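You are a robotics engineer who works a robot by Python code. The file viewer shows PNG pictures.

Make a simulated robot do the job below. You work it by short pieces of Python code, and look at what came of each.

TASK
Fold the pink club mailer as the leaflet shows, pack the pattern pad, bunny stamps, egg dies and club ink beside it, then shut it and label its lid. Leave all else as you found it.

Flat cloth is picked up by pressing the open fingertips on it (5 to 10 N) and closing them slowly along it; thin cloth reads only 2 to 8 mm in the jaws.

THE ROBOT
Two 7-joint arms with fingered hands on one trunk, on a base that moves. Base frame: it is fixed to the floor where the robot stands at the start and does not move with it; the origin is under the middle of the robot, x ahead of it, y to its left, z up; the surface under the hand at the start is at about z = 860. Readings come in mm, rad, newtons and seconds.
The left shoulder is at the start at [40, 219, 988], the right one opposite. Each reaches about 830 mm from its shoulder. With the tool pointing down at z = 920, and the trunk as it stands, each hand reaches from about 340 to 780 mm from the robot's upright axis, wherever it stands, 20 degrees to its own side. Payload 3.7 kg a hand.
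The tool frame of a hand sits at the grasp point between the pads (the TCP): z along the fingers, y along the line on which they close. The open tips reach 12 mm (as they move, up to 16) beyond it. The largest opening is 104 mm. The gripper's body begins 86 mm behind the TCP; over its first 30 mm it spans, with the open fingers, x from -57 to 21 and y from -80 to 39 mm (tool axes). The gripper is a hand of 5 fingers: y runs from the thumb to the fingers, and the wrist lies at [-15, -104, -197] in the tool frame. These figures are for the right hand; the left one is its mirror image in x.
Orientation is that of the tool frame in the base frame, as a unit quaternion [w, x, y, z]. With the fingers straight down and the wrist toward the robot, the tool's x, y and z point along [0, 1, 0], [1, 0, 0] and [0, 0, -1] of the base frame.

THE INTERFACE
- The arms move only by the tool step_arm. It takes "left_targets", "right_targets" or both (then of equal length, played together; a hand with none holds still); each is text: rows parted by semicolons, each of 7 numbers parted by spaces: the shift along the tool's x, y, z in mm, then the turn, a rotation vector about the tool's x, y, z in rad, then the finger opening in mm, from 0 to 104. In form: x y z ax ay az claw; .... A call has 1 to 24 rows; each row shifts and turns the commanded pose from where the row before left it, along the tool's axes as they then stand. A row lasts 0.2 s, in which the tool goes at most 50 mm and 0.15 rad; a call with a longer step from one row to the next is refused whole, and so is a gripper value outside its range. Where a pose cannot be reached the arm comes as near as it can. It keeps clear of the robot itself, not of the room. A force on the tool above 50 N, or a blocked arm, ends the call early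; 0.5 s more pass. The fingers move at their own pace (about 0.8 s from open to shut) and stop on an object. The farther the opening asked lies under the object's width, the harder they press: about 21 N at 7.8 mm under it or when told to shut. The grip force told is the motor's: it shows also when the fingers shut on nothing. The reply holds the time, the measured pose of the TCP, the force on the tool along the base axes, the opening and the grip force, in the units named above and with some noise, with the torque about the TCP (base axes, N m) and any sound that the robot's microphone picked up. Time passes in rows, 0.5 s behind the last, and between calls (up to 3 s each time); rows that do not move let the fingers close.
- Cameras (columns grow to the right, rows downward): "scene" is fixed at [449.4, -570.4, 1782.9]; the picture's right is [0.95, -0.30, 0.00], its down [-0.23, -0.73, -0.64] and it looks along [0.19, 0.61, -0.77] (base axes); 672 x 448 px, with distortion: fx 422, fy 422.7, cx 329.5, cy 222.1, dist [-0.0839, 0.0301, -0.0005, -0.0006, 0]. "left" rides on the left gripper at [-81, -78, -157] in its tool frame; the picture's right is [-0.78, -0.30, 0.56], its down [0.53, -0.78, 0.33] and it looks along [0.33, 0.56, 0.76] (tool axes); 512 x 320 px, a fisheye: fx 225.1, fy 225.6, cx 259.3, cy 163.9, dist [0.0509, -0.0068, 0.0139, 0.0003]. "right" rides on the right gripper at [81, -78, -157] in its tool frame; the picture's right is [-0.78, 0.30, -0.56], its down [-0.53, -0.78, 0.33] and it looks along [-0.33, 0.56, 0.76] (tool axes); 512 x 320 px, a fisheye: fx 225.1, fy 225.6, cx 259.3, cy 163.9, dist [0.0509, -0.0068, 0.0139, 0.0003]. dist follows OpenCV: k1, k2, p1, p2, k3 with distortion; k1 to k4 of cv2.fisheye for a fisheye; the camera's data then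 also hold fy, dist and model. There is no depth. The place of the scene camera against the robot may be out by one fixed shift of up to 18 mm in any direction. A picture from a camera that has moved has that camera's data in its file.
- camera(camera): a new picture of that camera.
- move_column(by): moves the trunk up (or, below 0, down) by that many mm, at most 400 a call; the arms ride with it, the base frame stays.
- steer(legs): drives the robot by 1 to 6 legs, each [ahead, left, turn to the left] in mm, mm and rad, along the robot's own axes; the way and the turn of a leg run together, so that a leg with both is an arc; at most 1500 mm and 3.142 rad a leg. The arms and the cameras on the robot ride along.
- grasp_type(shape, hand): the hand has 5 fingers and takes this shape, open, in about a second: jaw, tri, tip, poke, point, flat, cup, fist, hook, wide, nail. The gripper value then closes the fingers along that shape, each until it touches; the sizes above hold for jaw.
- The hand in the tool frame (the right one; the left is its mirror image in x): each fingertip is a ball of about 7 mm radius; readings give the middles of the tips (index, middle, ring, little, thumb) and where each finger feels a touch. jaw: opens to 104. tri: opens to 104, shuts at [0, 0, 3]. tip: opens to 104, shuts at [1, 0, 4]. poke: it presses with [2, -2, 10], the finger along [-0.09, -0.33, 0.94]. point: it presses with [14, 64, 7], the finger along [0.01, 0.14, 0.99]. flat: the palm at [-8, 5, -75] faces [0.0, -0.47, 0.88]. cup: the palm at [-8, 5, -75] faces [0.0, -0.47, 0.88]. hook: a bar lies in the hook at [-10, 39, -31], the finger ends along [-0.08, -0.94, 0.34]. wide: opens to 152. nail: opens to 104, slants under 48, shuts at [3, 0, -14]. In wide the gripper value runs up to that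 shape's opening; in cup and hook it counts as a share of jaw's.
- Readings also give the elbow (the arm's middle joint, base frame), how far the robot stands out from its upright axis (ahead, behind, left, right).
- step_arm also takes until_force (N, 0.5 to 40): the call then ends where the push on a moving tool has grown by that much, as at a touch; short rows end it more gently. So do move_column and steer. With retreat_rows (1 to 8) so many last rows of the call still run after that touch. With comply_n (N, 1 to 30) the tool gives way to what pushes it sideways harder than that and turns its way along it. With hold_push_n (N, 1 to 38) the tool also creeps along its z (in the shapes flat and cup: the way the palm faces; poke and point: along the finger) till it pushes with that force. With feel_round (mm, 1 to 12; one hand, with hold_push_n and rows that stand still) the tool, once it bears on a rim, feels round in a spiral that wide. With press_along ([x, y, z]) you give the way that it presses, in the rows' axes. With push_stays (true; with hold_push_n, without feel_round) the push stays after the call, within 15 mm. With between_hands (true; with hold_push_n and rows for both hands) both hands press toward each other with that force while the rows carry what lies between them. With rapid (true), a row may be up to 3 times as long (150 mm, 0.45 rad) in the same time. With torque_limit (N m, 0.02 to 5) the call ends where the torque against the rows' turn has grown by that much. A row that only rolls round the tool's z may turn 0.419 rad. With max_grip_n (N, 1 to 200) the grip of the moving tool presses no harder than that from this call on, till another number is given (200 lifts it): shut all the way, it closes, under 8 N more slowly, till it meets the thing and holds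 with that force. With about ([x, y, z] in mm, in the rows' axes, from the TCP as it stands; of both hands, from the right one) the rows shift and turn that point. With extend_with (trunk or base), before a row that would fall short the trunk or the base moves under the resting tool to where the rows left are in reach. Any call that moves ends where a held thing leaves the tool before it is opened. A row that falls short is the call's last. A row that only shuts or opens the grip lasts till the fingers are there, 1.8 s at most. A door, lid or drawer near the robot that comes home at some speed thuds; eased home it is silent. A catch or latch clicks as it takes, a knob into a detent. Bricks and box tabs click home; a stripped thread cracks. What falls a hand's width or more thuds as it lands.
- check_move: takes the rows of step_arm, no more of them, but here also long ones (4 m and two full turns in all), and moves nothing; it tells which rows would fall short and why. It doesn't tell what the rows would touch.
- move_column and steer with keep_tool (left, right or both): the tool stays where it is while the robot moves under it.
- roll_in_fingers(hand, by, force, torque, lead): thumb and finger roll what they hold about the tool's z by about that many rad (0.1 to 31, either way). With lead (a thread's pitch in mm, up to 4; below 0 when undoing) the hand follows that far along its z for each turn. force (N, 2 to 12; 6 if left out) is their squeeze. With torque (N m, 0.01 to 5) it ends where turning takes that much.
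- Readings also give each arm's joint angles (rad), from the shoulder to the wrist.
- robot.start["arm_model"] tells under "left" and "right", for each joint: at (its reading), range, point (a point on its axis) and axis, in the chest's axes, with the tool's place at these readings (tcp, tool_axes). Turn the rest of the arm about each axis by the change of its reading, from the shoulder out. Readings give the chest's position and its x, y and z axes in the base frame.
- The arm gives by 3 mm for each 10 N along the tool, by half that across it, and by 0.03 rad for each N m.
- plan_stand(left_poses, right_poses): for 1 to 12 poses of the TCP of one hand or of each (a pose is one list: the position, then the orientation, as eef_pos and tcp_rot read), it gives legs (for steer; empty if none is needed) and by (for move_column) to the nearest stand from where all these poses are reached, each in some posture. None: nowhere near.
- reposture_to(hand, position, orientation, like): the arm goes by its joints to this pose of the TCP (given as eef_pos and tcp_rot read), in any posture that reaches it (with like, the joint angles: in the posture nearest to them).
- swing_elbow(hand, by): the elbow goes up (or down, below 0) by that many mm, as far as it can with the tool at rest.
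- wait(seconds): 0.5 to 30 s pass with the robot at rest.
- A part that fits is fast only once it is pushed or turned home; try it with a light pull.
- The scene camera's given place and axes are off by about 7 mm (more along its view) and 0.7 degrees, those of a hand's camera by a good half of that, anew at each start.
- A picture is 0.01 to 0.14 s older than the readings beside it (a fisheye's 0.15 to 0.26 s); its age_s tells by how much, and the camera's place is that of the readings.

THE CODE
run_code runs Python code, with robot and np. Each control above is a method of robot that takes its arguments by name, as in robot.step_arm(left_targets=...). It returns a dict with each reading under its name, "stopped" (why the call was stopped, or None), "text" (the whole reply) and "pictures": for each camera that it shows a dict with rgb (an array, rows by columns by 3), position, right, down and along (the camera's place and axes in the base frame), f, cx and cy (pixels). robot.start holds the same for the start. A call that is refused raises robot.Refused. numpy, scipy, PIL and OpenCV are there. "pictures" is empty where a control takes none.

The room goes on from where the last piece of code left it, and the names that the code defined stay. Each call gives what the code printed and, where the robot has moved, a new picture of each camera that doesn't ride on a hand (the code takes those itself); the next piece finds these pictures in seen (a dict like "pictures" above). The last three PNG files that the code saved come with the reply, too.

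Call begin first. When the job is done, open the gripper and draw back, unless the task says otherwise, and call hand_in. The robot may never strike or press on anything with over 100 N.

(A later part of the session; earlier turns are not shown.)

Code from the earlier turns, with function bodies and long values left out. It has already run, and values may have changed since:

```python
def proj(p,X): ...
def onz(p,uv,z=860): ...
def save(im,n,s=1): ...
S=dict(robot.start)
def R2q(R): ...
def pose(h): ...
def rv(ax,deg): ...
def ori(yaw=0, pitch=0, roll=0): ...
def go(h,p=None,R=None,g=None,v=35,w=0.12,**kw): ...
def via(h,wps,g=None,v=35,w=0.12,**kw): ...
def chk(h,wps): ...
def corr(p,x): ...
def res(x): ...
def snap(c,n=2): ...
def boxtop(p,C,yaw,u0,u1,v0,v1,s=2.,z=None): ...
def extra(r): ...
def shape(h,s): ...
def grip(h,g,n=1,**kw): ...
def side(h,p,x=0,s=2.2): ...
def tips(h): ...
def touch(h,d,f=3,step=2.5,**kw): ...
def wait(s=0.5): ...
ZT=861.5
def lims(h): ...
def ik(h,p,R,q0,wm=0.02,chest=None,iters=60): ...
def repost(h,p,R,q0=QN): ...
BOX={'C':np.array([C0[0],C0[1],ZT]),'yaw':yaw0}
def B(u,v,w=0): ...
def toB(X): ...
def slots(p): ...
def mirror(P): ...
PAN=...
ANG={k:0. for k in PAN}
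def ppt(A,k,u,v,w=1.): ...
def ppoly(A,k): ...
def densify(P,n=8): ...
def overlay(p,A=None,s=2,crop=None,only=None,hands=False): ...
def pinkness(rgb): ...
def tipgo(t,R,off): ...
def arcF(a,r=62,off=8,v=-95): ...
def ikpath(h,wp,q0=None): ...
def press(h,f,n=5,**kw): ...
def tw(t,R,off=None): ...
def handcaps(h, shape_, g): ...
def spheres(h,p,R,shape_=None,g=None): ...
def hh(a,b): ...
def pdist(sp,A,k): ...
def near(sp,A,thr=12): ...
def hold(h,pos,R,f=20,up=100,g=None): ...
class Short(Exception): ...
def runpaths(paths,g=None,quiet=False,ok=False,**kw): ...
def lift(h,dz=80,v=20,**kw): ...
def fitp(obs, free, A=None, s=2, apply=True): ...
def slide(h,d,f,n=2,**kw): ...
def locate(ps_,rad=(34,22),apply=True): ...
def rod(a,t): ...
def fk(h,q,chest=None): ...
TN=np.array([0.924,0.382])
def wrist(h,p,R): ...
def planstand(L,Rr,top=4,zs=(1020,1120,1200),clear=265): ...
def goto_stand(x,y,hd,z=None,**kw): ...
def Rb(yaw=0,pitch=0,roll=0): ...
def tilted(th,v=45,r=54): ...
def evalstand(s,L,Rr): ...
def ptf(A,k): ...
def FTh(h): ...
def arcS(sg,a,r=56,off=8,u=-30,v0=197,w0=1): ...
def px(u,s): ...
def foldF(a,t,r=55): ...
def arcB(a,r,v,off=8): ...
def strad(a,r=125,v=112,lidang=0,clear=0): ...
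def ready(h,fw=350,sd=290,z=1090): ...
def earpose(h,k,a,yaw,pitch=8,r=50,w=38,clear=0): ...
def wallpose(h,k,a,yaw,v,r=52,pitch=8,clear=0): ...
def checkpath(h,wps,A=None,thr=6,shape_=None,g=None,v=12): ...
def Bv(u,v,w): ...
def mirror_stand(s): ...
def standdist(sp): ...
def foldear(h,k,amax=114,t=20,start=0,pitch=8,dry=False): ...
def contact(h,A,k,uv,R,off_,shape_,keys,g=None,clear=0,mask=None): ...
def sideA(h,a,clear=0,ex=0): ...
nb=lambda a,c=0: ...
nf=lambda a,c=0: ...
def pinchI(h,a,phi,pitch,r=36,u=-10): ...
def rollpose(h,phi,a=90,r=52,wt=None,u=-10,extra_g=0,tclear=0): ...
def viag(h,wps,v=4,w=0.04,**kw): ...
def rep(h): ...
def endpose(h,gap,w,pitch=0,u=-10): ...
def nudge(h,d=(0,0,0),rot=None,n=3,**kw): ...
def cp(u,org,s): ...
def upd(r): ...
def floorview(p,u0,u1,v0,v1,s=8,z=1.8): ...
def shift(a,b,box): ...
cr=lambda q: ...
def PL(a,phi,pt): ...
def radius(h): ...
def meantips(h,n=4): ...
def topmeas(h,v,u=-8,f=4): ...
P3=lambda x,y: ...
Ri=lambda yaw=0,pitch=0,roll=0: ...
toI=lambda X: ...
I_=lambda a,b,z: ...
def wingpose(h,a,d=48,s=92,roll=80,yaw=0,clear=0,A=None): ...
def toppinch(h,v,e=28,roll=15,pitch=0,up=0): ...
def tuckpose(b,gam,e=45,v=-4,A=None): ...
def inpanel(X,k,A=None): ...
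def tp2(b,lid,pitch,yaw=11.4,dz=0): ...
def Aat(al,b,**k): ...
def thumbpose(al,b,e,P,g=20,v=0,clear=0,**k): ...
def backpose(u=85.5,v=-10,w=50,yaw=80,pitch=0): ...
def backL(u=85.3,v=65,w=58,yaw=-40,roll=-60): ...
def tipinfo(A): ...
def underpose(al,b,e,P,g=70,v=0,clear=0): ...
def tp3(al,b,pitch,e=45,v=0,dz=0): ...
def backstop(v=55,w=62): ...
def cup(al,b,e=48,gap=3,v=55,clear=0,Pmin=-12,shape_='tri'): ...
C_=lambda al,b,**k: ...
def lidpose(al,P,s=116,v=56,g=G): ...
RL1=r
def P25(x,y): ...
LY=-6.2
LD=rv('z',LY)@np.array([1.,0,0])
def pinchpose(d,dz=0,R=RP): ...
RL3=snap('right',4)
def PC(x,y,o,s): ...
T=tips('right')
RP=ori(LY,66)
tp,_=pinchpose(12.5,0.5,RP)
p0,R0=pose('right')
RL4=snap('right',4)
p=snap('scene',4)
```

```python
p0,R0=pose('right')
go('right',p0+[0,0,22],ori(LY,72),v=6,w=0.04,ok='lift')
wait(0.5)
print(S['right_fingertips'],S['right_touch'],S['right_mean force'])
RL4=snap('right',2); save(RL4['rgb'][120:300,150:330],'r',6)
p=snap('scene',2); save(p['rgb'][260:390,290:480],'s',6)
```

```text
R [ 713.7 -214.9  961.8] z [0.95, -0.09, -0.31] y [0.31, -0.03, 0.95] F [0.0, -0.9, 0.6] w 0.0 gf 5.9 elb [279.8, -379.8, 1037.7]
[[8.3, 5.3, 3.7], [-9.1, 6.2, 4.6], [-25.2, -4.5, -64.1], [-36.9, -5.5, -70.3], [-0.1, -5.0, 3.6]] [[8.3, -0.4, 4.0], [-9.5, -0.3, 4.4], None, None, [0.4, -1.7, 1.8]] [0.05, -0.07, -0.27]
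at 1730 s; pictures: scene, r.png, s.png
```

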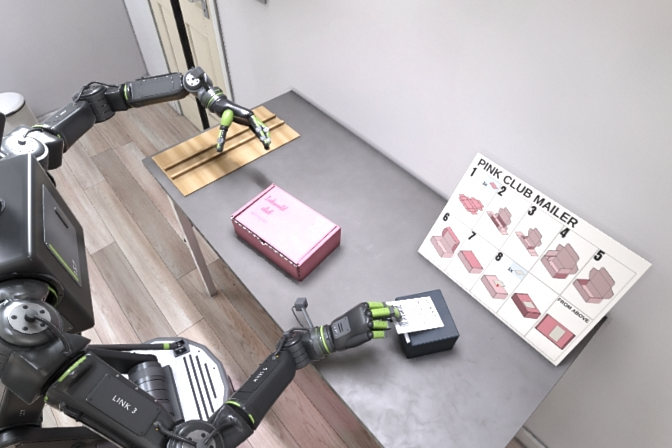

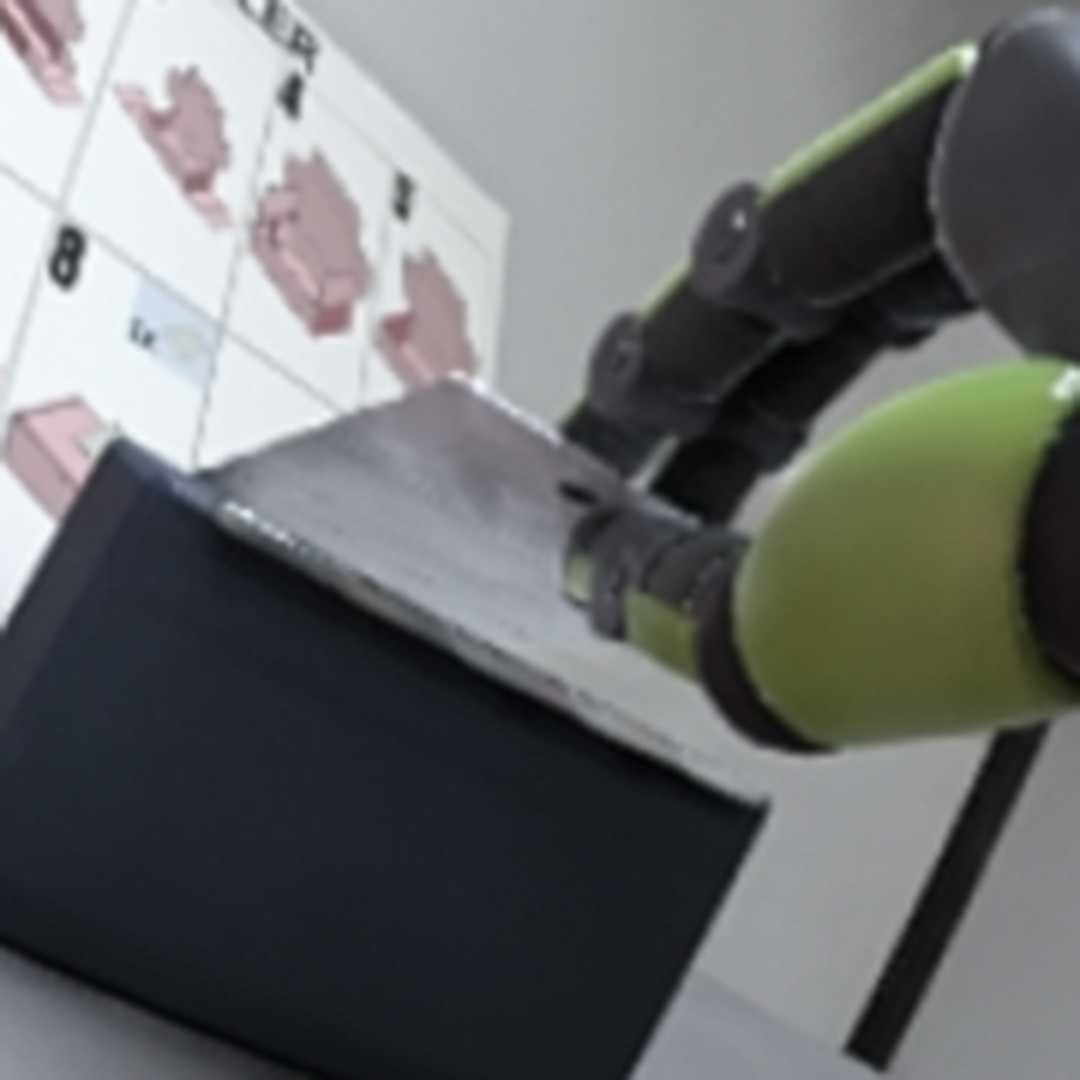

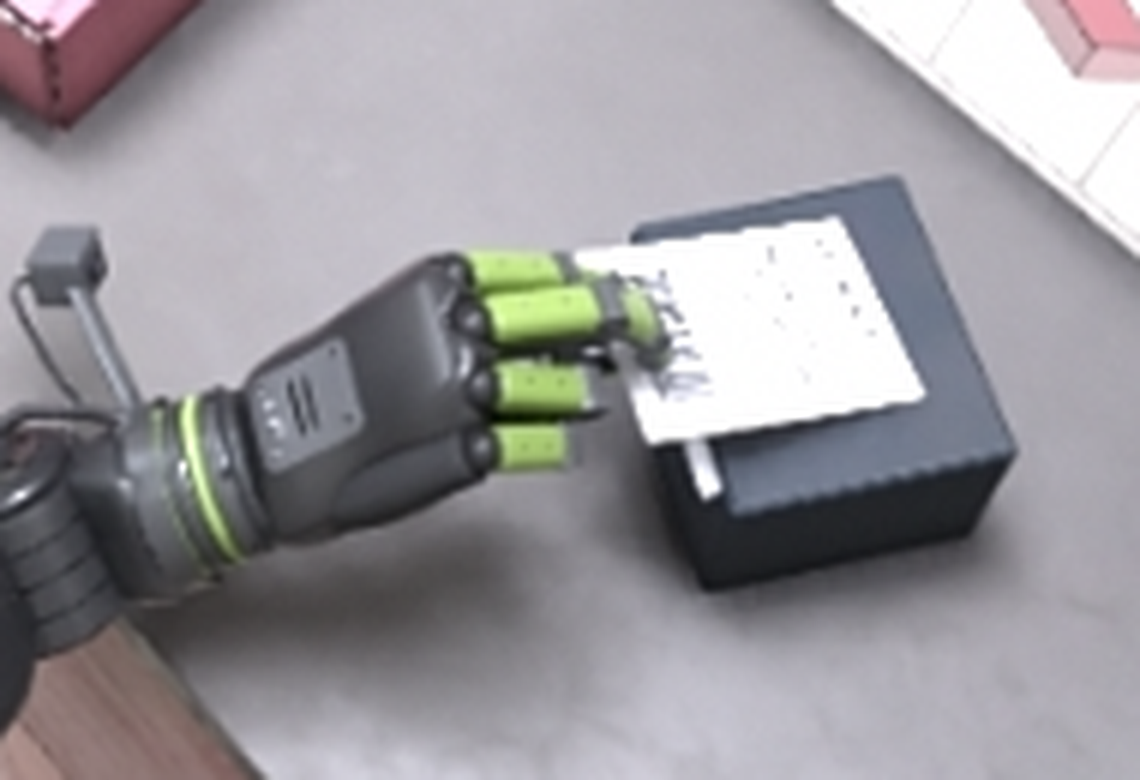

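```python
p0,R0=pose('right')
go('right',p0+[-4,0,28],ori(LY,80),v=8,w=0.04,ok='lift')
wait(0.5)
print(S['right_fingertips'],S['right_touch'],S['right_mean force'])
print(near(spheres('right',*pose('right')),ANG))
RL5=snap('right',2); save(RL5['rgb'][120:300,150:330],'r',6)
SC5=snap('scene',2); save(SC5['rgb'][260:390,290:480],'s',6)
```

```text
R [ 708.6 -215.2  990.3] z [0.98, -0.11, -0.17] y [0.17, -0.02, 0.98] F [0.1, 0.2, -1.3] w 0.0 gf 5.9 elb [282.6, -375.2, 1034.5]
[[8.3, 5.3, 3.7], [-7.7, 6.2, 3.3], [-25.2, -4.5, -64.1], [-36.9, -5.5, -70.3], [-0.1, -5.0, 3.6]] [[7.6, 0.1, 3.9], [-8.6, 0.1, 3.5], None, None, [-0.1, -0.3, 3.1]] [-0.16, 0.07, -0.09]
 | low 13
at 1734 s; pictures: scene, r.png, s.png
```

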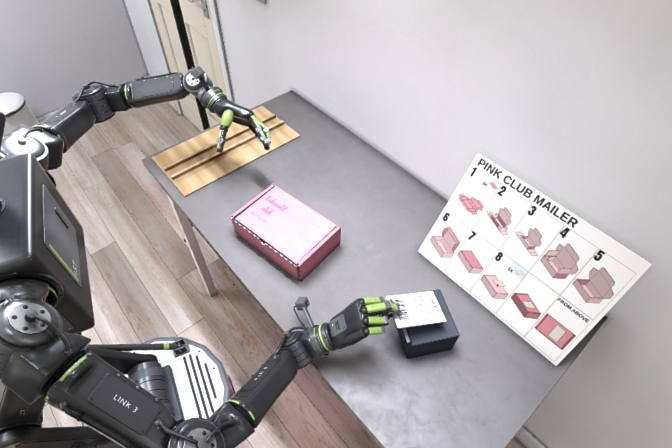

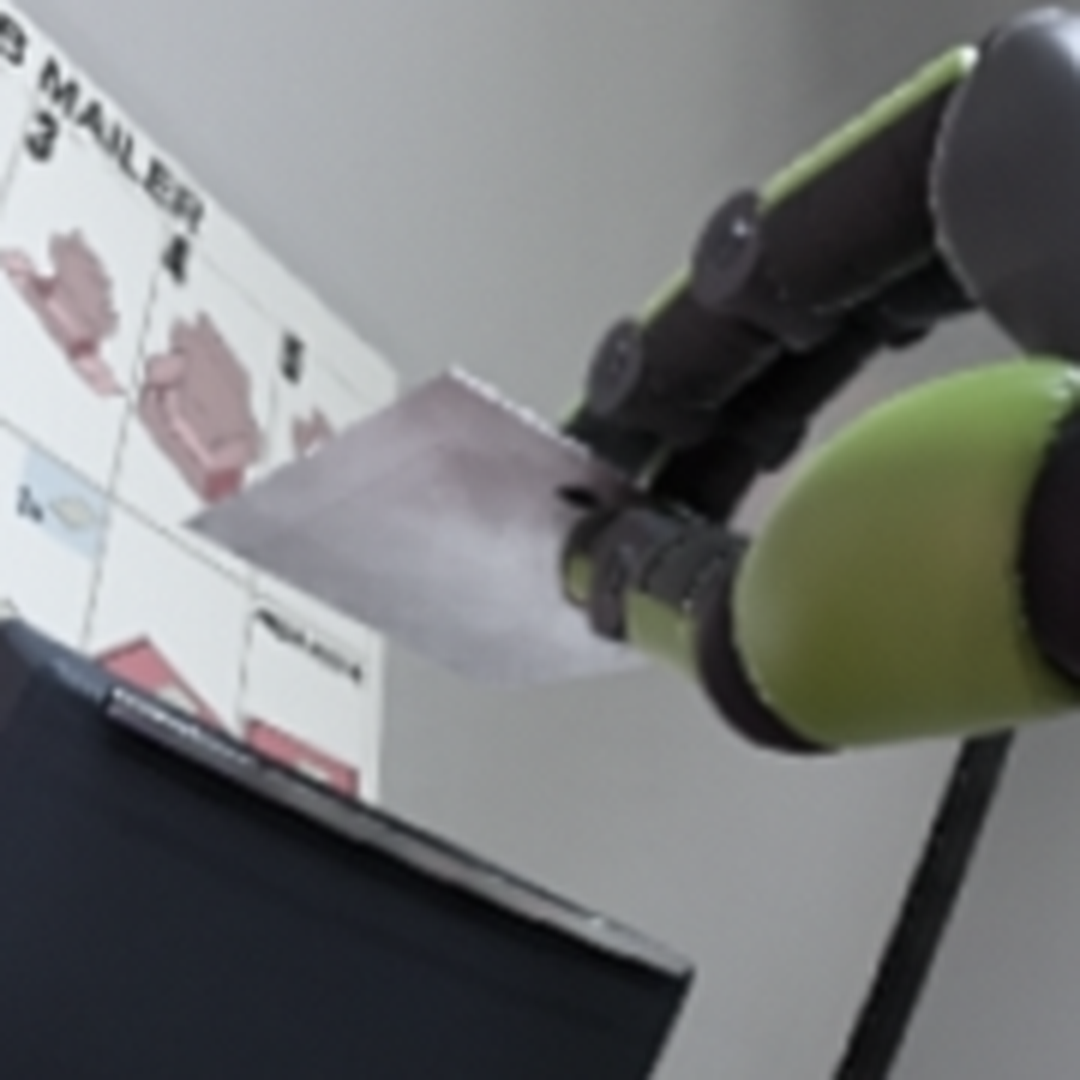

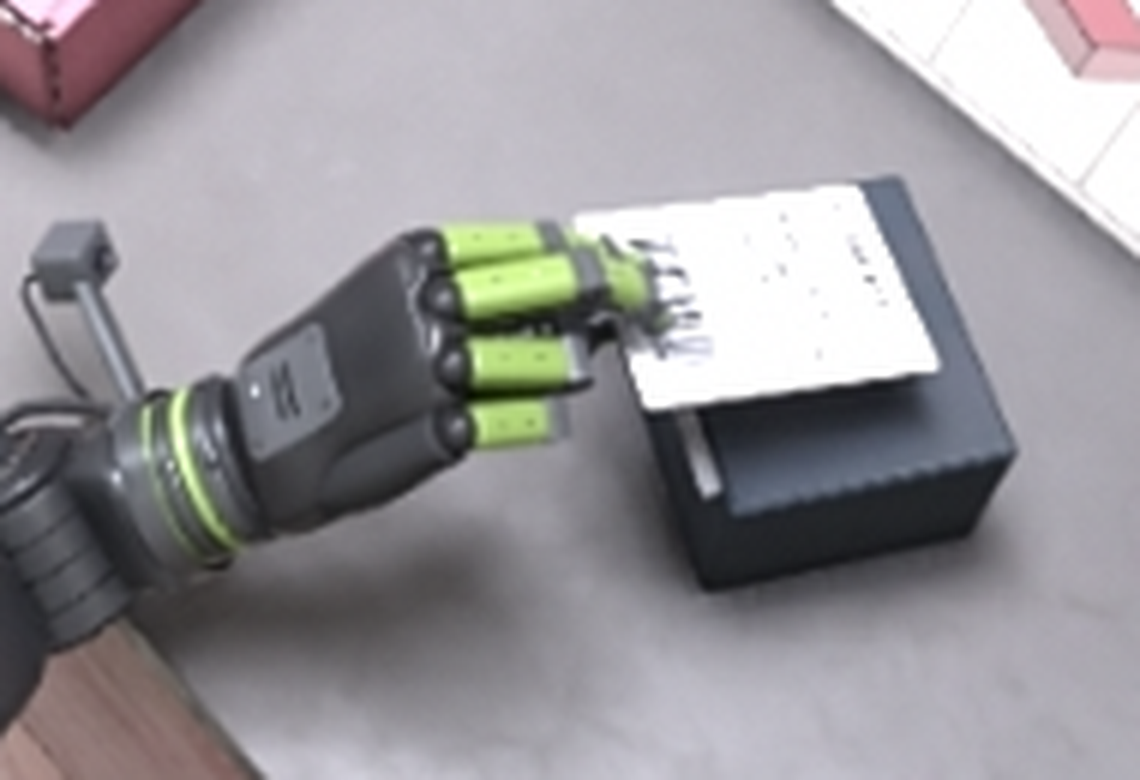

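```python
from scipy.optimize import least_squares
from scipy.spatial.transform import Rotation as Rot
LC={'NL':(-57.5,38),'NR':(-57.5,-38),'FL':(57.5,38),'FR':(57.5,-38)}
def labpts(c,R,keys=LC): return np.array([c+R@[LC[k][0],LC[k][1],0] for k in keys])
def labR(y,p,r): return rv('z',y)@rv('y',p)@rv('x',r)
def fitlab(obs,x0):
    def f(x):
        R=labR(*x[3:6]);return np.concatenate([proj(p,labpts(x[:3],R,[k]))[0]-uv for p,k,uv in obs])
    s=least_squares(f,x0);print('label c',s.x[:3].round(1),'yaw/pitch(down+)/roll',s.x[3:].round(1),'res',s.fun.round(1));return s.x[:3],labR(*s.x[3:6])
o=[(RL5,k,PC(*a,(150,120),6)) for k,a in [('NL',(452,368)),('FL',(186,522)),('FR',(490,688))]]+[(SC5,k,PC(*a,(290,260),6)) for k,a in [('NL',(573,215)),('NR',(648,411)),('FL',(858,184)),('FR',(942,372))]]
c,Rl=fitlab(o,[755,-220,980,-6,12,0])
p0,R0=pose('right')
cT=R0.T@(c-p0); RT=R0.T@Rl
print(cT,RT.round(2)); print((labpts(c,Rl)-p0)@R0)
SB=snap('scene',6)
save(SB['rgb'][170:290,220:355],'s',8)
print(PAN.keys())
```

```text
label c [ 756.9 -220.8  979.1] yaw/pitch(down+)/roll [-4.8 11.4 -0.7] res [ 0.2  0.  -0.5 -0.3 -0.1 -0.1  0.4  0.4 -0.7 -0.2  0.6  0.8 -0.  -0.1]
[-0.3 -2.8 49.7] [[ 0.  1.  0.]
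 [-0. -0.  1.]
 [ 1. -0.  0.]]
[[ 36.1  -1.9  -8.8]
 [-39.8  -0.8  -6.7]
 [ 39.2  -4.7 106.1]
 [-36.7  -3.7 108.2]]
dict_keys(['base', 'F', 'B', 'FL', 'FR', 'BL', 'BR', 'lid', 'tuck', 'WL', 'WR', 'OL', 'OR', 'SL', 'SR', 'IL', 'IR'])
at 1736 s; pictures: s.png
```

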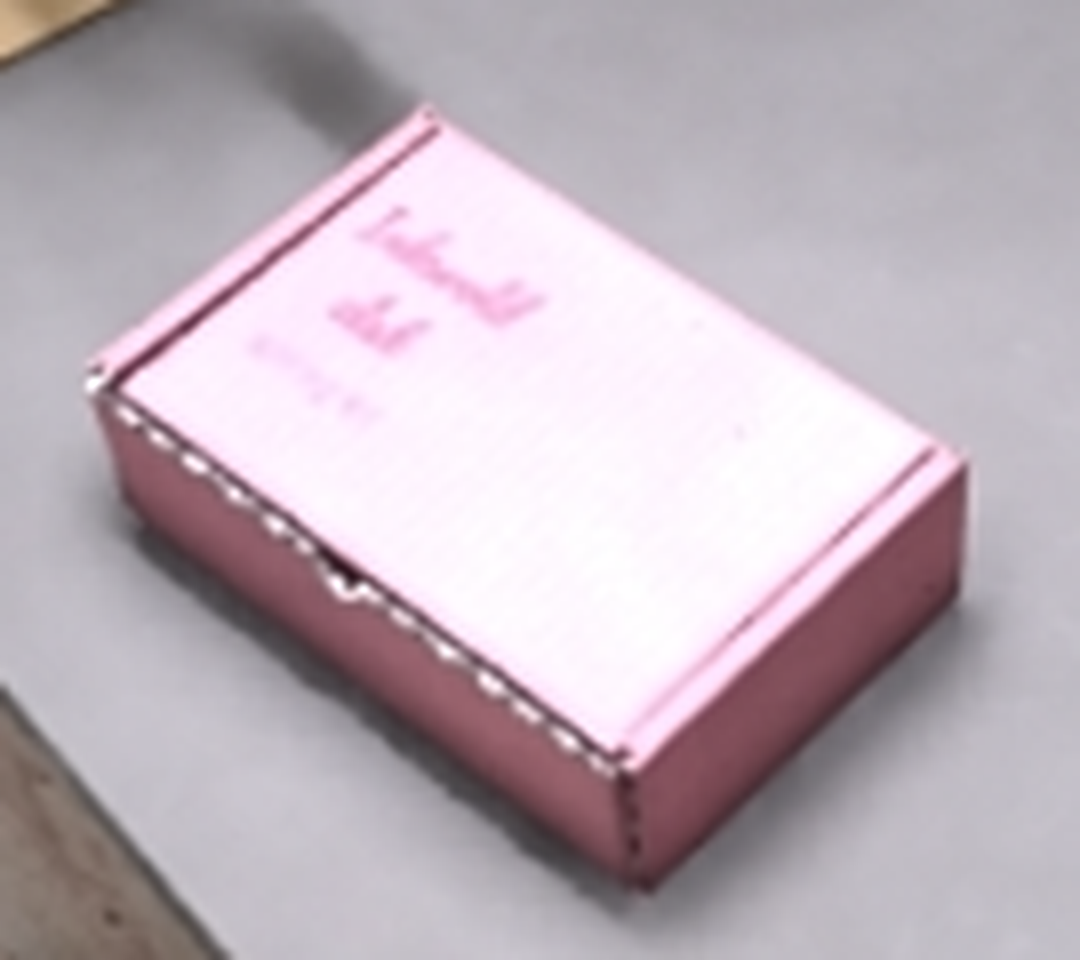

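```python
cs=np.array([onz(SB,PC(*a,(220,170),8),ZT+76)[0] for a in [(424,102),(971,463),(634,770),(88,372)]])
print(toB(cs).round(1), toB(cs).mean(0))
save(boxtop(SB,BOX['C'],BOX['yaw'],-100,100,-140,140,s=4,z=ZT+74),'s',1)
def labpose(u,v,w,pitch):
    # hand pose: label centre would be at (u,v) if laid flat; w = pinch height
    yawoff=np.degrees(np.arctan2(RT[0,0],RT[2,0]))
    R=Rb(-yawoff,pitch)
    pin=B(u-(cT[2]-3.5),v-cT[0]+0.0,w)
    return (pin-3.5*R[:,2],R)
print(np.degrees(np.arctan2(RT[0,0],RT[2,0])))
wp=[(np.array([640,-170,1025.]),ori(0,80)),(np.array([560,-20,1025.]),ori(18,78)),labpose(-1,-20.5,140,76),labpose(-1,-20.5,110,72),labpose(-1,-20.5,95,70)]
ikpath('right',wp)
for w in wp: print(near(spheres('right',*w),ANG,thr=25))
checkpath('right',wp)
chk('right',wp);
```

```text
[[  75.6  122.7   76. ]
 [  77.7 -125.5   76. ]
 [ -77.9 -126.5   76. ]
 [ -83.6  114.8   76. ]] [-2.  -3.6 76. ]
1.5428358850265602
[ 640. -170. 1025.] [0.34, 0.75, -0.63, 1.79, -1.39, -0.84, 1.99] err 0.0 0.0 m 0.72 [ 203.  -373.8  960. ]
[ 560.  -20. 1025.] [0.26, 0.59, -0.71, 2.0, -1.41, -0.67, 1.82] err 0.0 0.0 m 0.51 [ 186.9 -333.7  923.5]
[ 523.5   90.  1002.3] [0.36, 0.46, -0.93, 1.93, -1.44, -0.63, 1.83] err 0.0 0.0 m 0.59 [ 212.  -290.9  913.4]
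[523.6  90.  972.6] [0.33, 0.46, -0.93, 1.9, -1.41, -0.61, 1.8] err 0.0 0.0 m 0.61 [ 203.1 -290.5  909.1]
[523.6  90.  957.7] [0.31, 0.45, -0.92, 1.88, -1.39, -0.59, 1.79] err 0.0 0.0 m 0.63 [ 198.4 -289.5  906.7]
 | low 47
 | low 55
 | low 40
F 12@[2, -22, -25]; lid 17@[2, -21, -20]; tuck 17@[2, -21, -20] | low 25
F -2@[2, -22, -25]; lid 3@[2, -21, -20]; tuck 3@[2, -21, -20] | low 18
  path: hands 185.2 {'F': -2, 'lid': 3, 'tuck': 3}
every row is in reach
right fingertips at the last pose, as now bent (base frame): [[525.0, 100.0, 961.0], [533.0, 85.0, 961.0], [482.0, 37.0, 975.0], [484.0, 24.0, 976.0], [525.0, 90.0, 950.0]]
at 1738 s; pictures: scene, s.png
```

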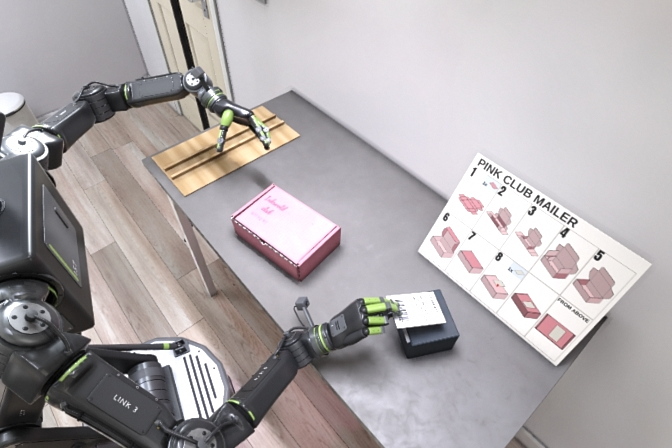

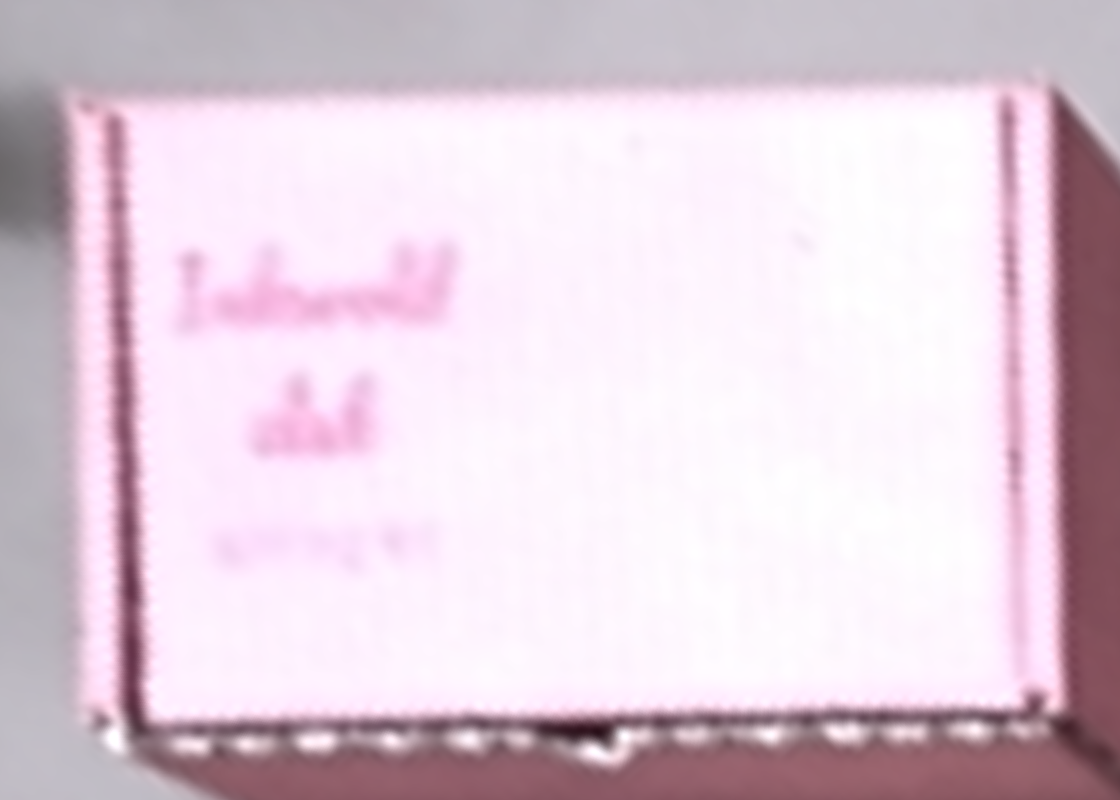

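```python
BOX['C']=BOX['C']+Bv(0,-1.8,0); BOX['yaw']=32.5
wp=[(np.array([640,-170,1020.]),ori(0,80)),(np.array([560,-20,1015.]),ori(18,78)),labpose(0,-20.5,130,76)]
via('right',wp,v=22,w=0.07,ok='lift')
wait(0.5)
print(S['right_fingertips'],S['right_touch'],S['right_mean force'],S['right_elbow'])
RL6=snap('right',2); save(RL6['rgb'][120:300,150:330],'r',6)
SC6=snap('scene',3); save(SC6['rgb'][170:290,220:355],'s',8)
```

```text
R [526.6  87.6 992.8] z [0.84, 0.49, -0.24] y [0.21, 0.12, 0.97] F [0.0, 0.7, 0.3] w 0.0 gf 5.6 elb [296.2, -320.2, 999.2]
[[8.3, 5.3, 3.7], [-8.4, 4.7, 3.4], [-25.2, -4.5, -64.1], [-36.9, -5.5, -70.3], [0.1, -7.4, 3.9]] [[8.6, -0.5, 4.1], [-8.8, 0.5, 2.8], None, None, [-0.5, -0.6, 2.9]] [0.09, 0.14, 0.25] [295.2, -319.4, 997.2]
at 1746 s; pictures: scene, r.png, s.png
```

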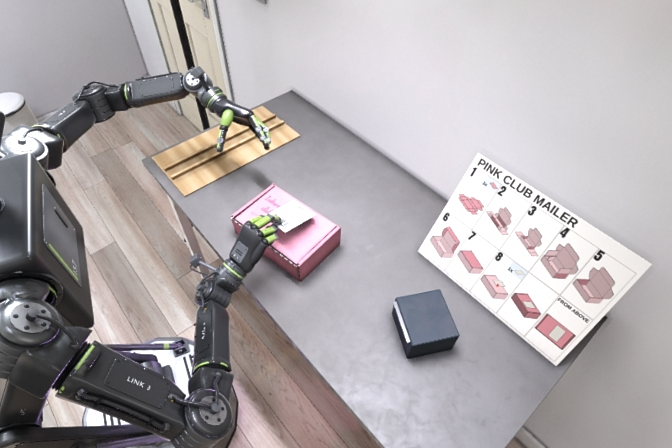

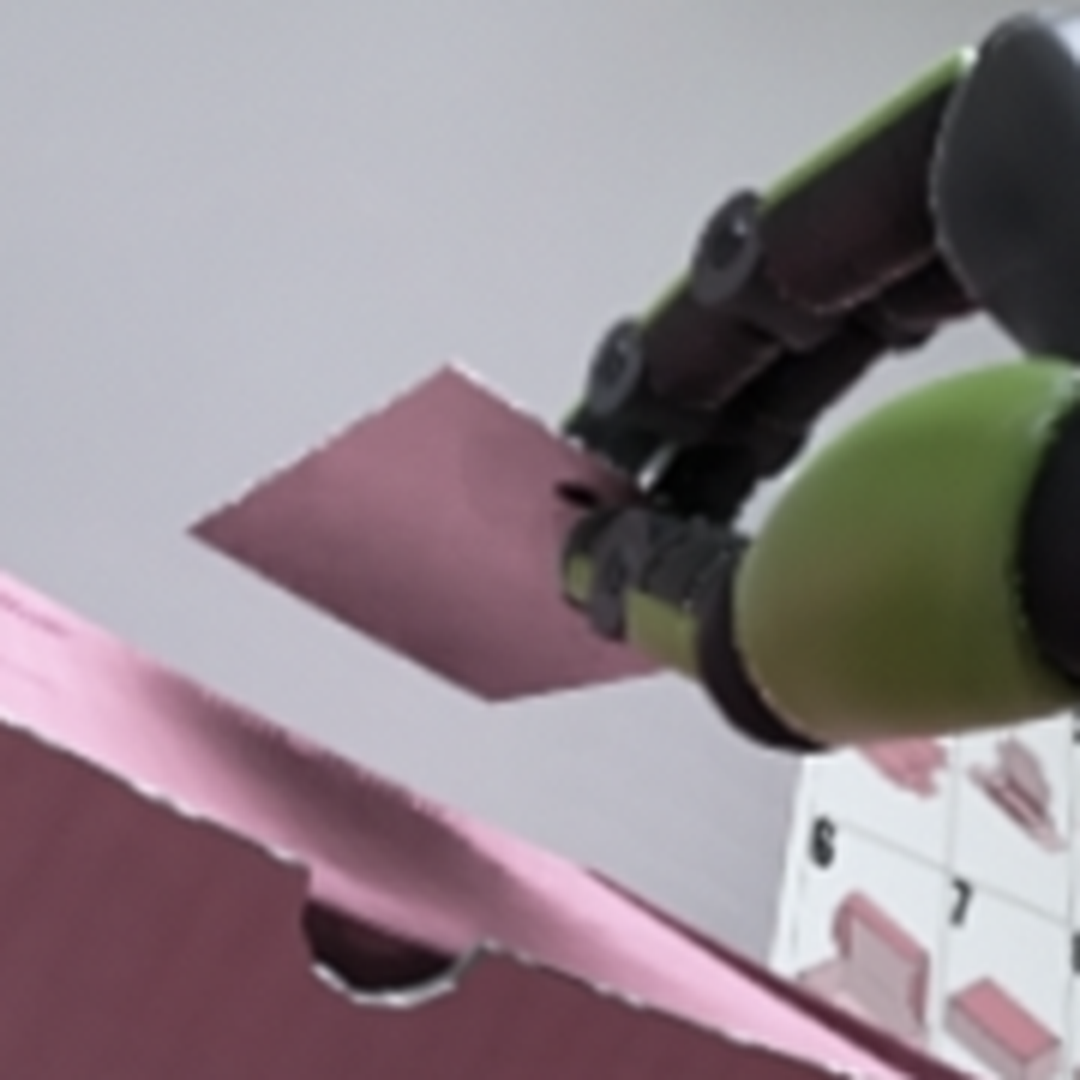

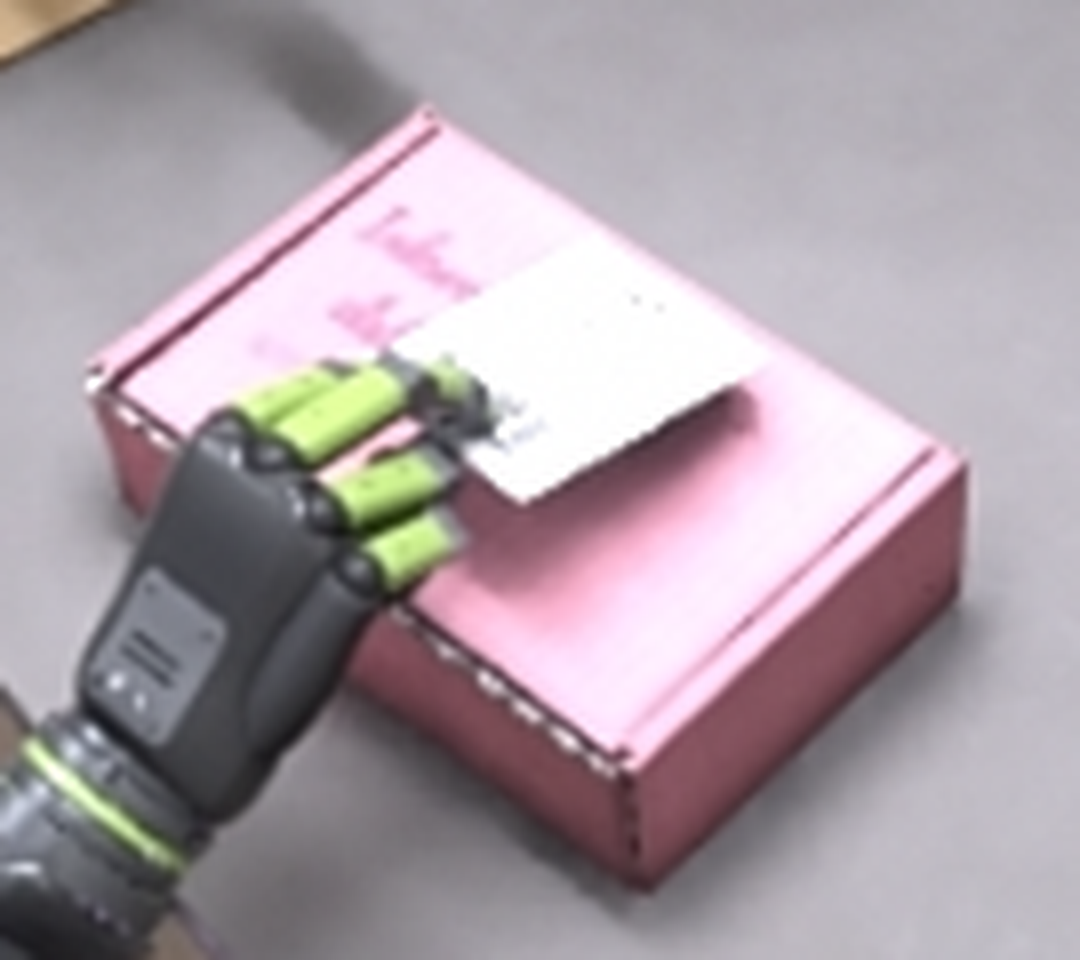

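```python
o=[(RL6,k,PC(*a,(150,120),6)) for k,a in [('NL',(450,364)),('FL',(186,529)),('FR',(494,703))]]+[(SC6,k,PC(*a,(220,170),8)) for k,a in [('NR',(524,505)),('FR',(772,358)),('FL',(590,235))]]
c,Rl=fitlab(o,[565,110,980,32,15,0])
p0,R0=pose('right'); cT=R0.T@(c-p0); RT=R0.T@Rl
print(cT, np.degrees(np.arctan2(RT[0,0],RT[2,0])), toB(labpts(c,Rl)).round(1))
shape('left','poke'); print(S['left_fingertips'])
PK=np.array([-2,-2,10.])
def pokeL(u,v,w,yaw=-75,pitch=20):
    R=Rb(yaw,pitch); return (B(u,v,w)-R@PK,R)
pR=labpose(0,-20.5,95,60)
for yaw,pitch in [(-75,20),(-60,20),(-90,20),(-75,35),(-60,10)]:
    w=pokeL(46,-20,77,yaw,pitch); print(yaw,pitch); ikpath('left',[w]); sp=spheres('left',*w); print('  ',hh(sp,spheres('right',*pR)),near(sp,ANG))
for w_,pt in [(95,60),(92,58),(90,55),(95,55)]:
    w=labpose(0,-20.5,w_,pt); print(w_,pt,near(spheres('right',*w),ANG,25),'|| open8',near(spheres('right',*w,g=8),ANG,25))
```

```text
label c [567.2 112.2 977.7] yaw/pitch(down+)/roll [31.7 16.   1.4] res [ 0.3  0.3  0.  -0.2 -0.3  0.2 -1.  -0.7 -0.3 -0.2  0.9  0.2]
[ 0.  -3.1 49.7] 1.1761107371052986 [[-56.7  16.8 132.9]
 [-58.2 -59.2 131.1]
 [ 53.9  15.3 101.2]
 [ 52.3 -60.7  99.5]]
[[-1.3, 4.9, 4.1], [9.0, -3.2, -42.6], [25.2, -6.9, -50.3], [39.2, -8.8, -55.1], [-11.0, 0.8, -39.1]]
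-75 20
[607.  142.3 948.6] [1.06, 0.5, -1.03, 1.45, 1.21, -0.78, -0.14] err 0.0 0.0 m 0.9 [ 253.   424.4 1050.8]
   69.6  | low 155
-60 20
[606.3 142.3 948.6] [1.08, 0.52, -1.13, 1.6, 0.77, -0.81, 0.45] err 0.0 0.0 m 0.92 [ 252.5  428.4 1055.3]
   48.9  | low 155
-90 20
[607.6 142.2 948.6] [1.05, 0.41, -0.89, 1.24, 1.53, -0.95, -0.67] err 0.0 0.0 m 0.81 [ 265.1  401.6 1045.2]
   72.1  | low 155
-75 35
[605.1 144.  947.8] [0.87, 0.55, -0.92, 1.52, 1.29, -0.51, -0.33] err 0.0 0.0 m 0.95 [ 216.9  435.4 1012.3]
   66.7  | low 130
-60 10
[607.9 141.4 948.7] [1.21, 0.45, -1.2, 1.48, 0.94, -0.96, 0.39] err 0.0 0.0 m 0.85 [ 276.9  412.3 1084.3]
   51.6  | low 153
95 60 F 4@[2, -21, -20]; lid 9@[2, -21, -20]; tuck 9@[2, -21, -20] | low 57 || open8 F 2@[2, -23, -20]; lid 6@[0, -12, 3]; tuck 7@[2, -23, -20] | low 57
92 58 F 2@[2, -21, -20]; lid 7@[0, -8, 3]; tuck 7@[2, -21, -20] | low 62 || open8 F -0@[2, -23, -20]; lid 4@[0, -12, 3]; tuck 5@[2, -23, -20] | low 62
90 55 F 2@[2, -21, -20]; lid 5@[0, -8, 3]; tuck 7@[2, -21, -20] | low 72 || open8 F -1@[2, -23, -20]; lid 2@[0, -12, 3]; tuck 5@[2, -23, -20] | low 72
95 55 F 6@[2, -21, -20]; lid 10@[0, -8, 3]; tuck 11@[2, -21, -20] | low 77 || open8 F 4@[2, -23, -20]; lid 7@[0, -12, 3]; tuck 10@[2, -23, -20] | low 77
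at 1750 s; pictures: scene
```

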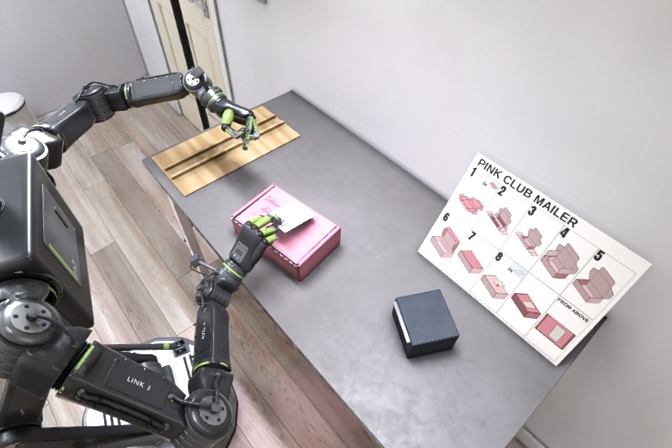

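```python
PK=np.array([-1.3,4.5,4.0])   # ball centre
wp=[pokeL(70,150,190,-90,35),pokeL(55,10,150,-75,25)]
ikpath('left',wp)
via('left',wp,v=35,w=0.13)
def edgepose(gap,pitch,slope=None,u=0,v=-20.5,dy=0):
    # label far edge at u+57.5, 'gap' above the lid; slope = label's slope
    yawoff=1.0+dy
    R=Rb(-yawoff,pitch); slope=(90-pitch+2.0) if slope is None else slope
    L=57.5+cT[2]-3.5; s=np.radians(slope)
    pin=B(u+57.5-L*np.cos(s),v,74.6+gap+L*np.sin(s))
    return (pin-3.5*R[:,2],R)
w=edgepose(7,72); print(toB(w[0]))
go('right',*w,v=8,w=0.04,ok='lift'); wait(0.5); print(toB(pose('right')[0]))
RL7=snap('right',2); save(RL7['rgb'][120:300,150:330],'r',6)
LL7=snap('left',2); save(LL7['rgb'],'l',2.5)
SC7=snap('scene',3); save(SC7['rgb'][170:290,220:355],'s',8)
```

```text
[ 533.5  301.8 1052.2] [0.81, 0.75, -0.38, 1.49, 1.86, -1.17, -0.86] err 0.0 0.0 m 0.83 [ 172.3  488.4 1032.7]
[ 594.9  174.8 1013.2] [1.04, 0.6, -0.88, 1.58, 1.27, -0.84, -0.17] err 0.0 0.0 m 0.93 [ 235.   450.9 1057.5]
L [ 593.7  172.3 1013.8] z [0.31, -0.28, -0.91] y [0.67, -0.62, 0.42] F [0.4, 0.1, -0.5] w 0.1 gf 0.0 elb [235.4, 473.3, 1101.3]
[-43.3 -20.4 118.2]
R [532.6  92.1 979.5] z [0.81, 0.5, -0.31] y [0.26, 0.16, 0.95] F [0.0, 0.5, 0.8] w 0.0 gf 6.1 elb [301.3, -319.7, 1002.4]
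[-42.1 -20.3 117.9]
at 1755 s; pictures: scene, r.png, l.png, s.png
```

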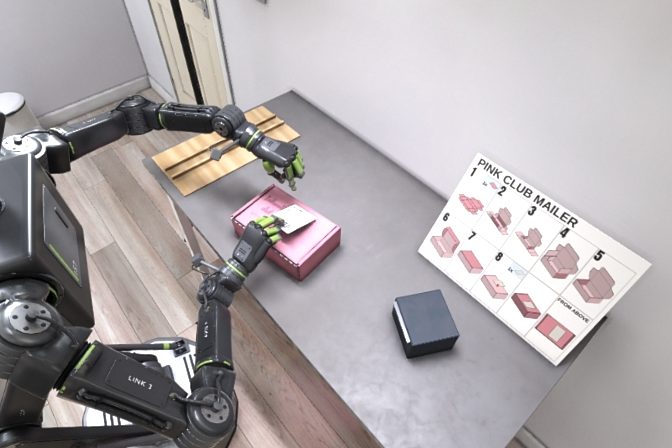

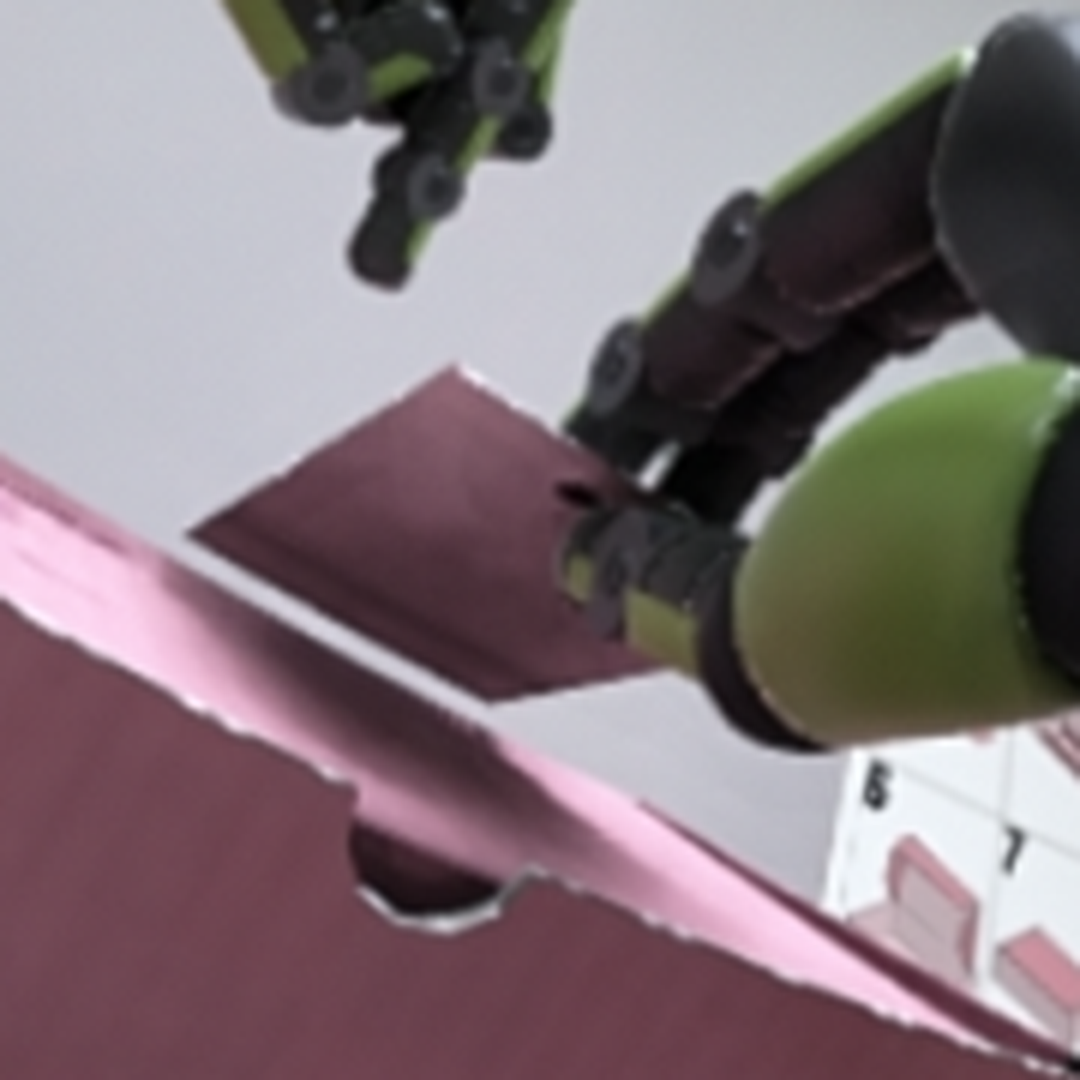

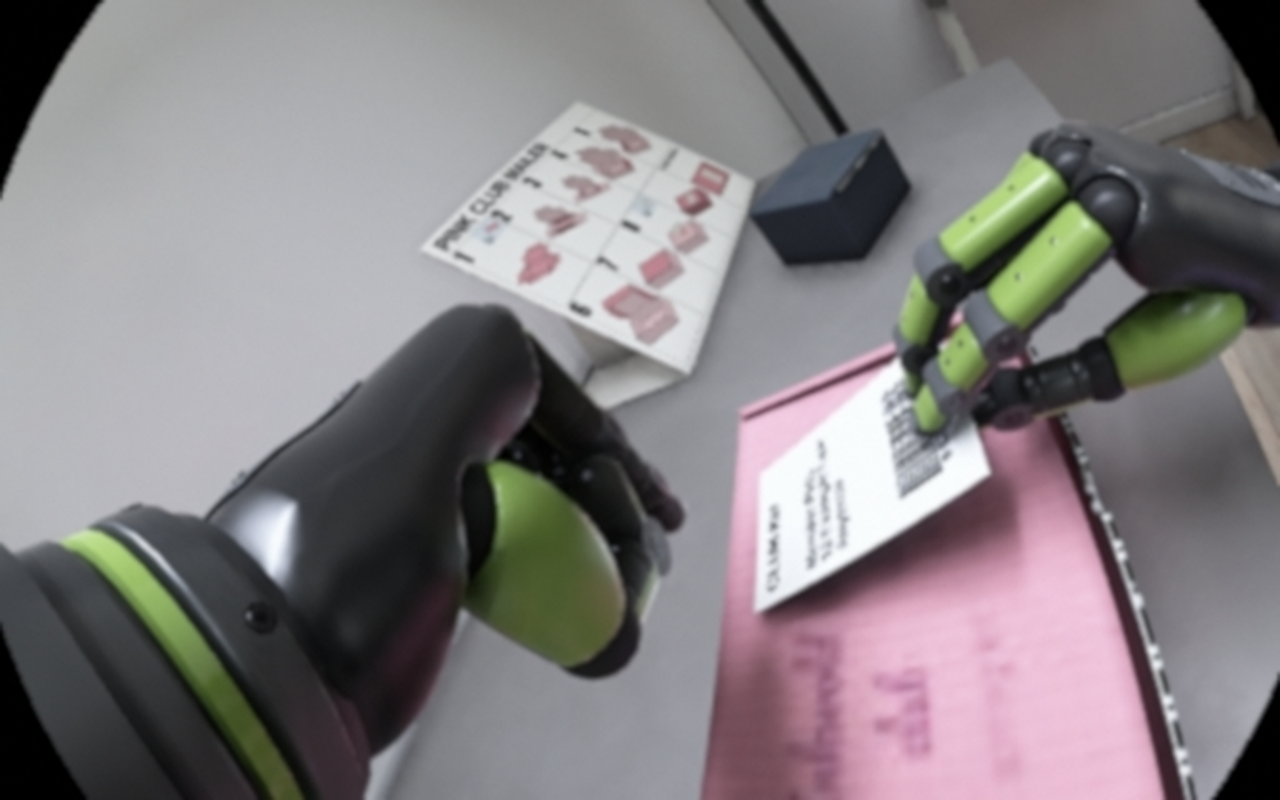

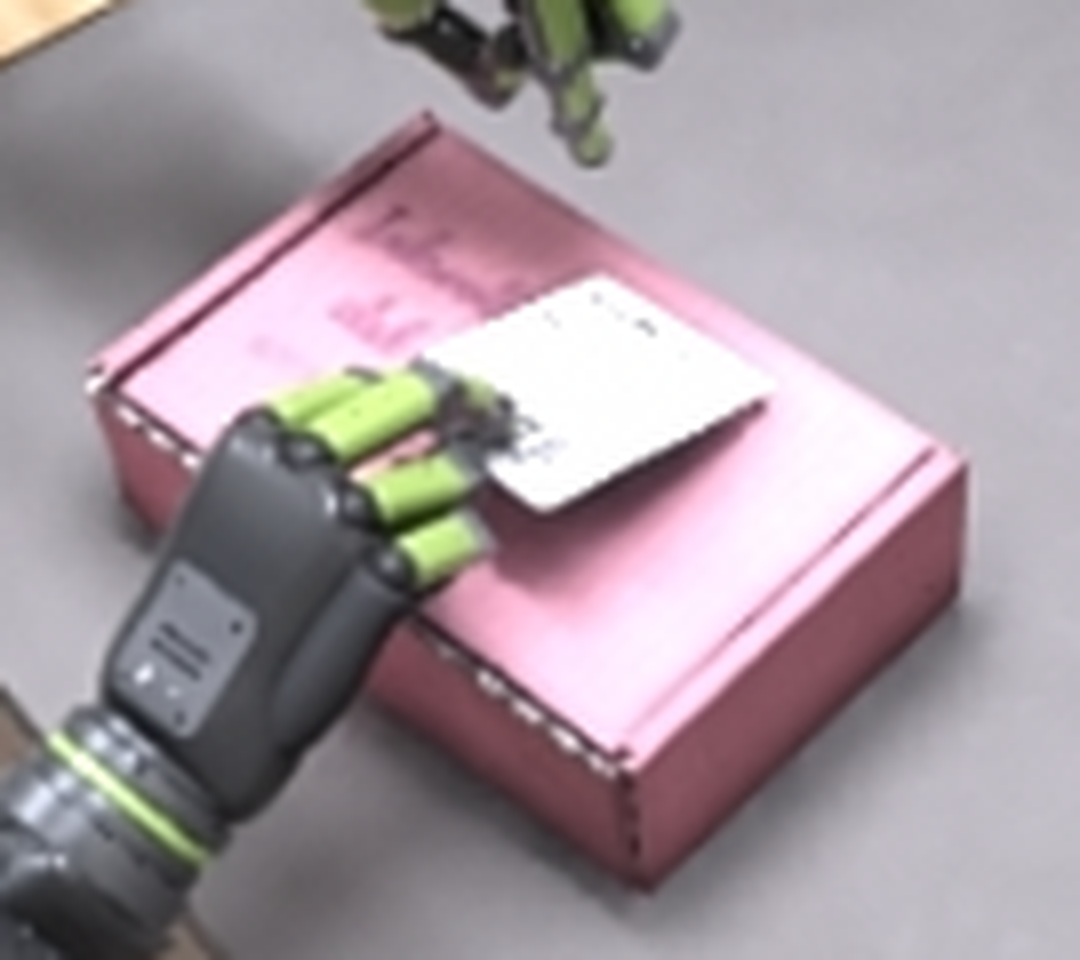

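```python
o=[(RL7,k,PC(*a,(150,120),6)) for k,a in [('NL',(456,364)),('FL',(186,533)),('FR',(494,704))]]+[(SC7,k,PC(*a,(220,170),8)) for k,a in [('NR',(544,516)),('FR',(779,386)),('FL',(600,272))]]+[(LL7,k,P25(*a)) for k,a in [('FL',(755,614)),('FR',(759,473)),('NL',(992,472))]]
c,Rl=fitlab(o,[565,110,960,32,20,0])
print(toB(labpts(c,Rl)).round(1))
print('left cam: back edge',[toB(onz(LL7,P25(*a),ZT+75)).round(1) for a in [(738,411),(728,550),(714,680),(702,795)]])
print('left cam: label far',[toB(onz(LL7,P25(*a),ZT+82)).round(1) for a in [(755,614),(759,473)]])
print('left cam: lid front',[toB(onz(LL7,P25(*a),ZT+72)).round(1) for a in [(1061,450),(1100,550),(1137,660),(1165,790)]])
print('notch',[toB(onz(RL7,PC(*a,(150,120),6),ZT+75)).round(1) for a in [(353,785),(525,868)]])
print('notch L',[toB(onz(LL7,P25(*a),ZT+75)).round(1) for a in [(1095,510),(1085,465)]])
```

```text
label c [571.1 114.6 961. ] yaw/pitch(down+)/roll [33.2 20.6 -0.2] res [ 1.5  0.3 -0.2 -0.3  0.2 -0.5 -0.6 -0.6 -0.3  0.2  0.3  0.7 -0.2 -0.4  0.5  0.5 -0.2  1.3]
[[-51.9  15.3 119.5]
 [-50.9 -60.7 119.8]
 [ 55.7  16.6  79.1]
 [ 56.8 -59.4  79.4]]
left cam: back edge [array([[  76.8, -119.4,   75. ]]), array([[ 75.6, -22.8,  75. ]]), array([[75.6, 42.4, 75. ]]), array([[74.4, 90.5, 75. ]])]
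left cam: label far [array([[53.6, 18.7, 82. ]]), array([[ 55.8, -57.9,  82. ]])]
left cam: lid front [array([[-78.2, -19.9,  72. ]]), array([[-78.5,  25.3,  72. ]]), array([[-79.3,  64.9,  72. ]]), array([[-78.3, 103.2,  72. ]])]
notch [array([[-101.4,   19.9,   75. ]]), array([[-102.8,    2.1,   75. ]])]
notch L [array([[-81.4,  11.7,  75. ]]), array([[-84.1,  -7.4,  75. ]])]
at 1755 s; pictures: none, as the robot has not moved
```

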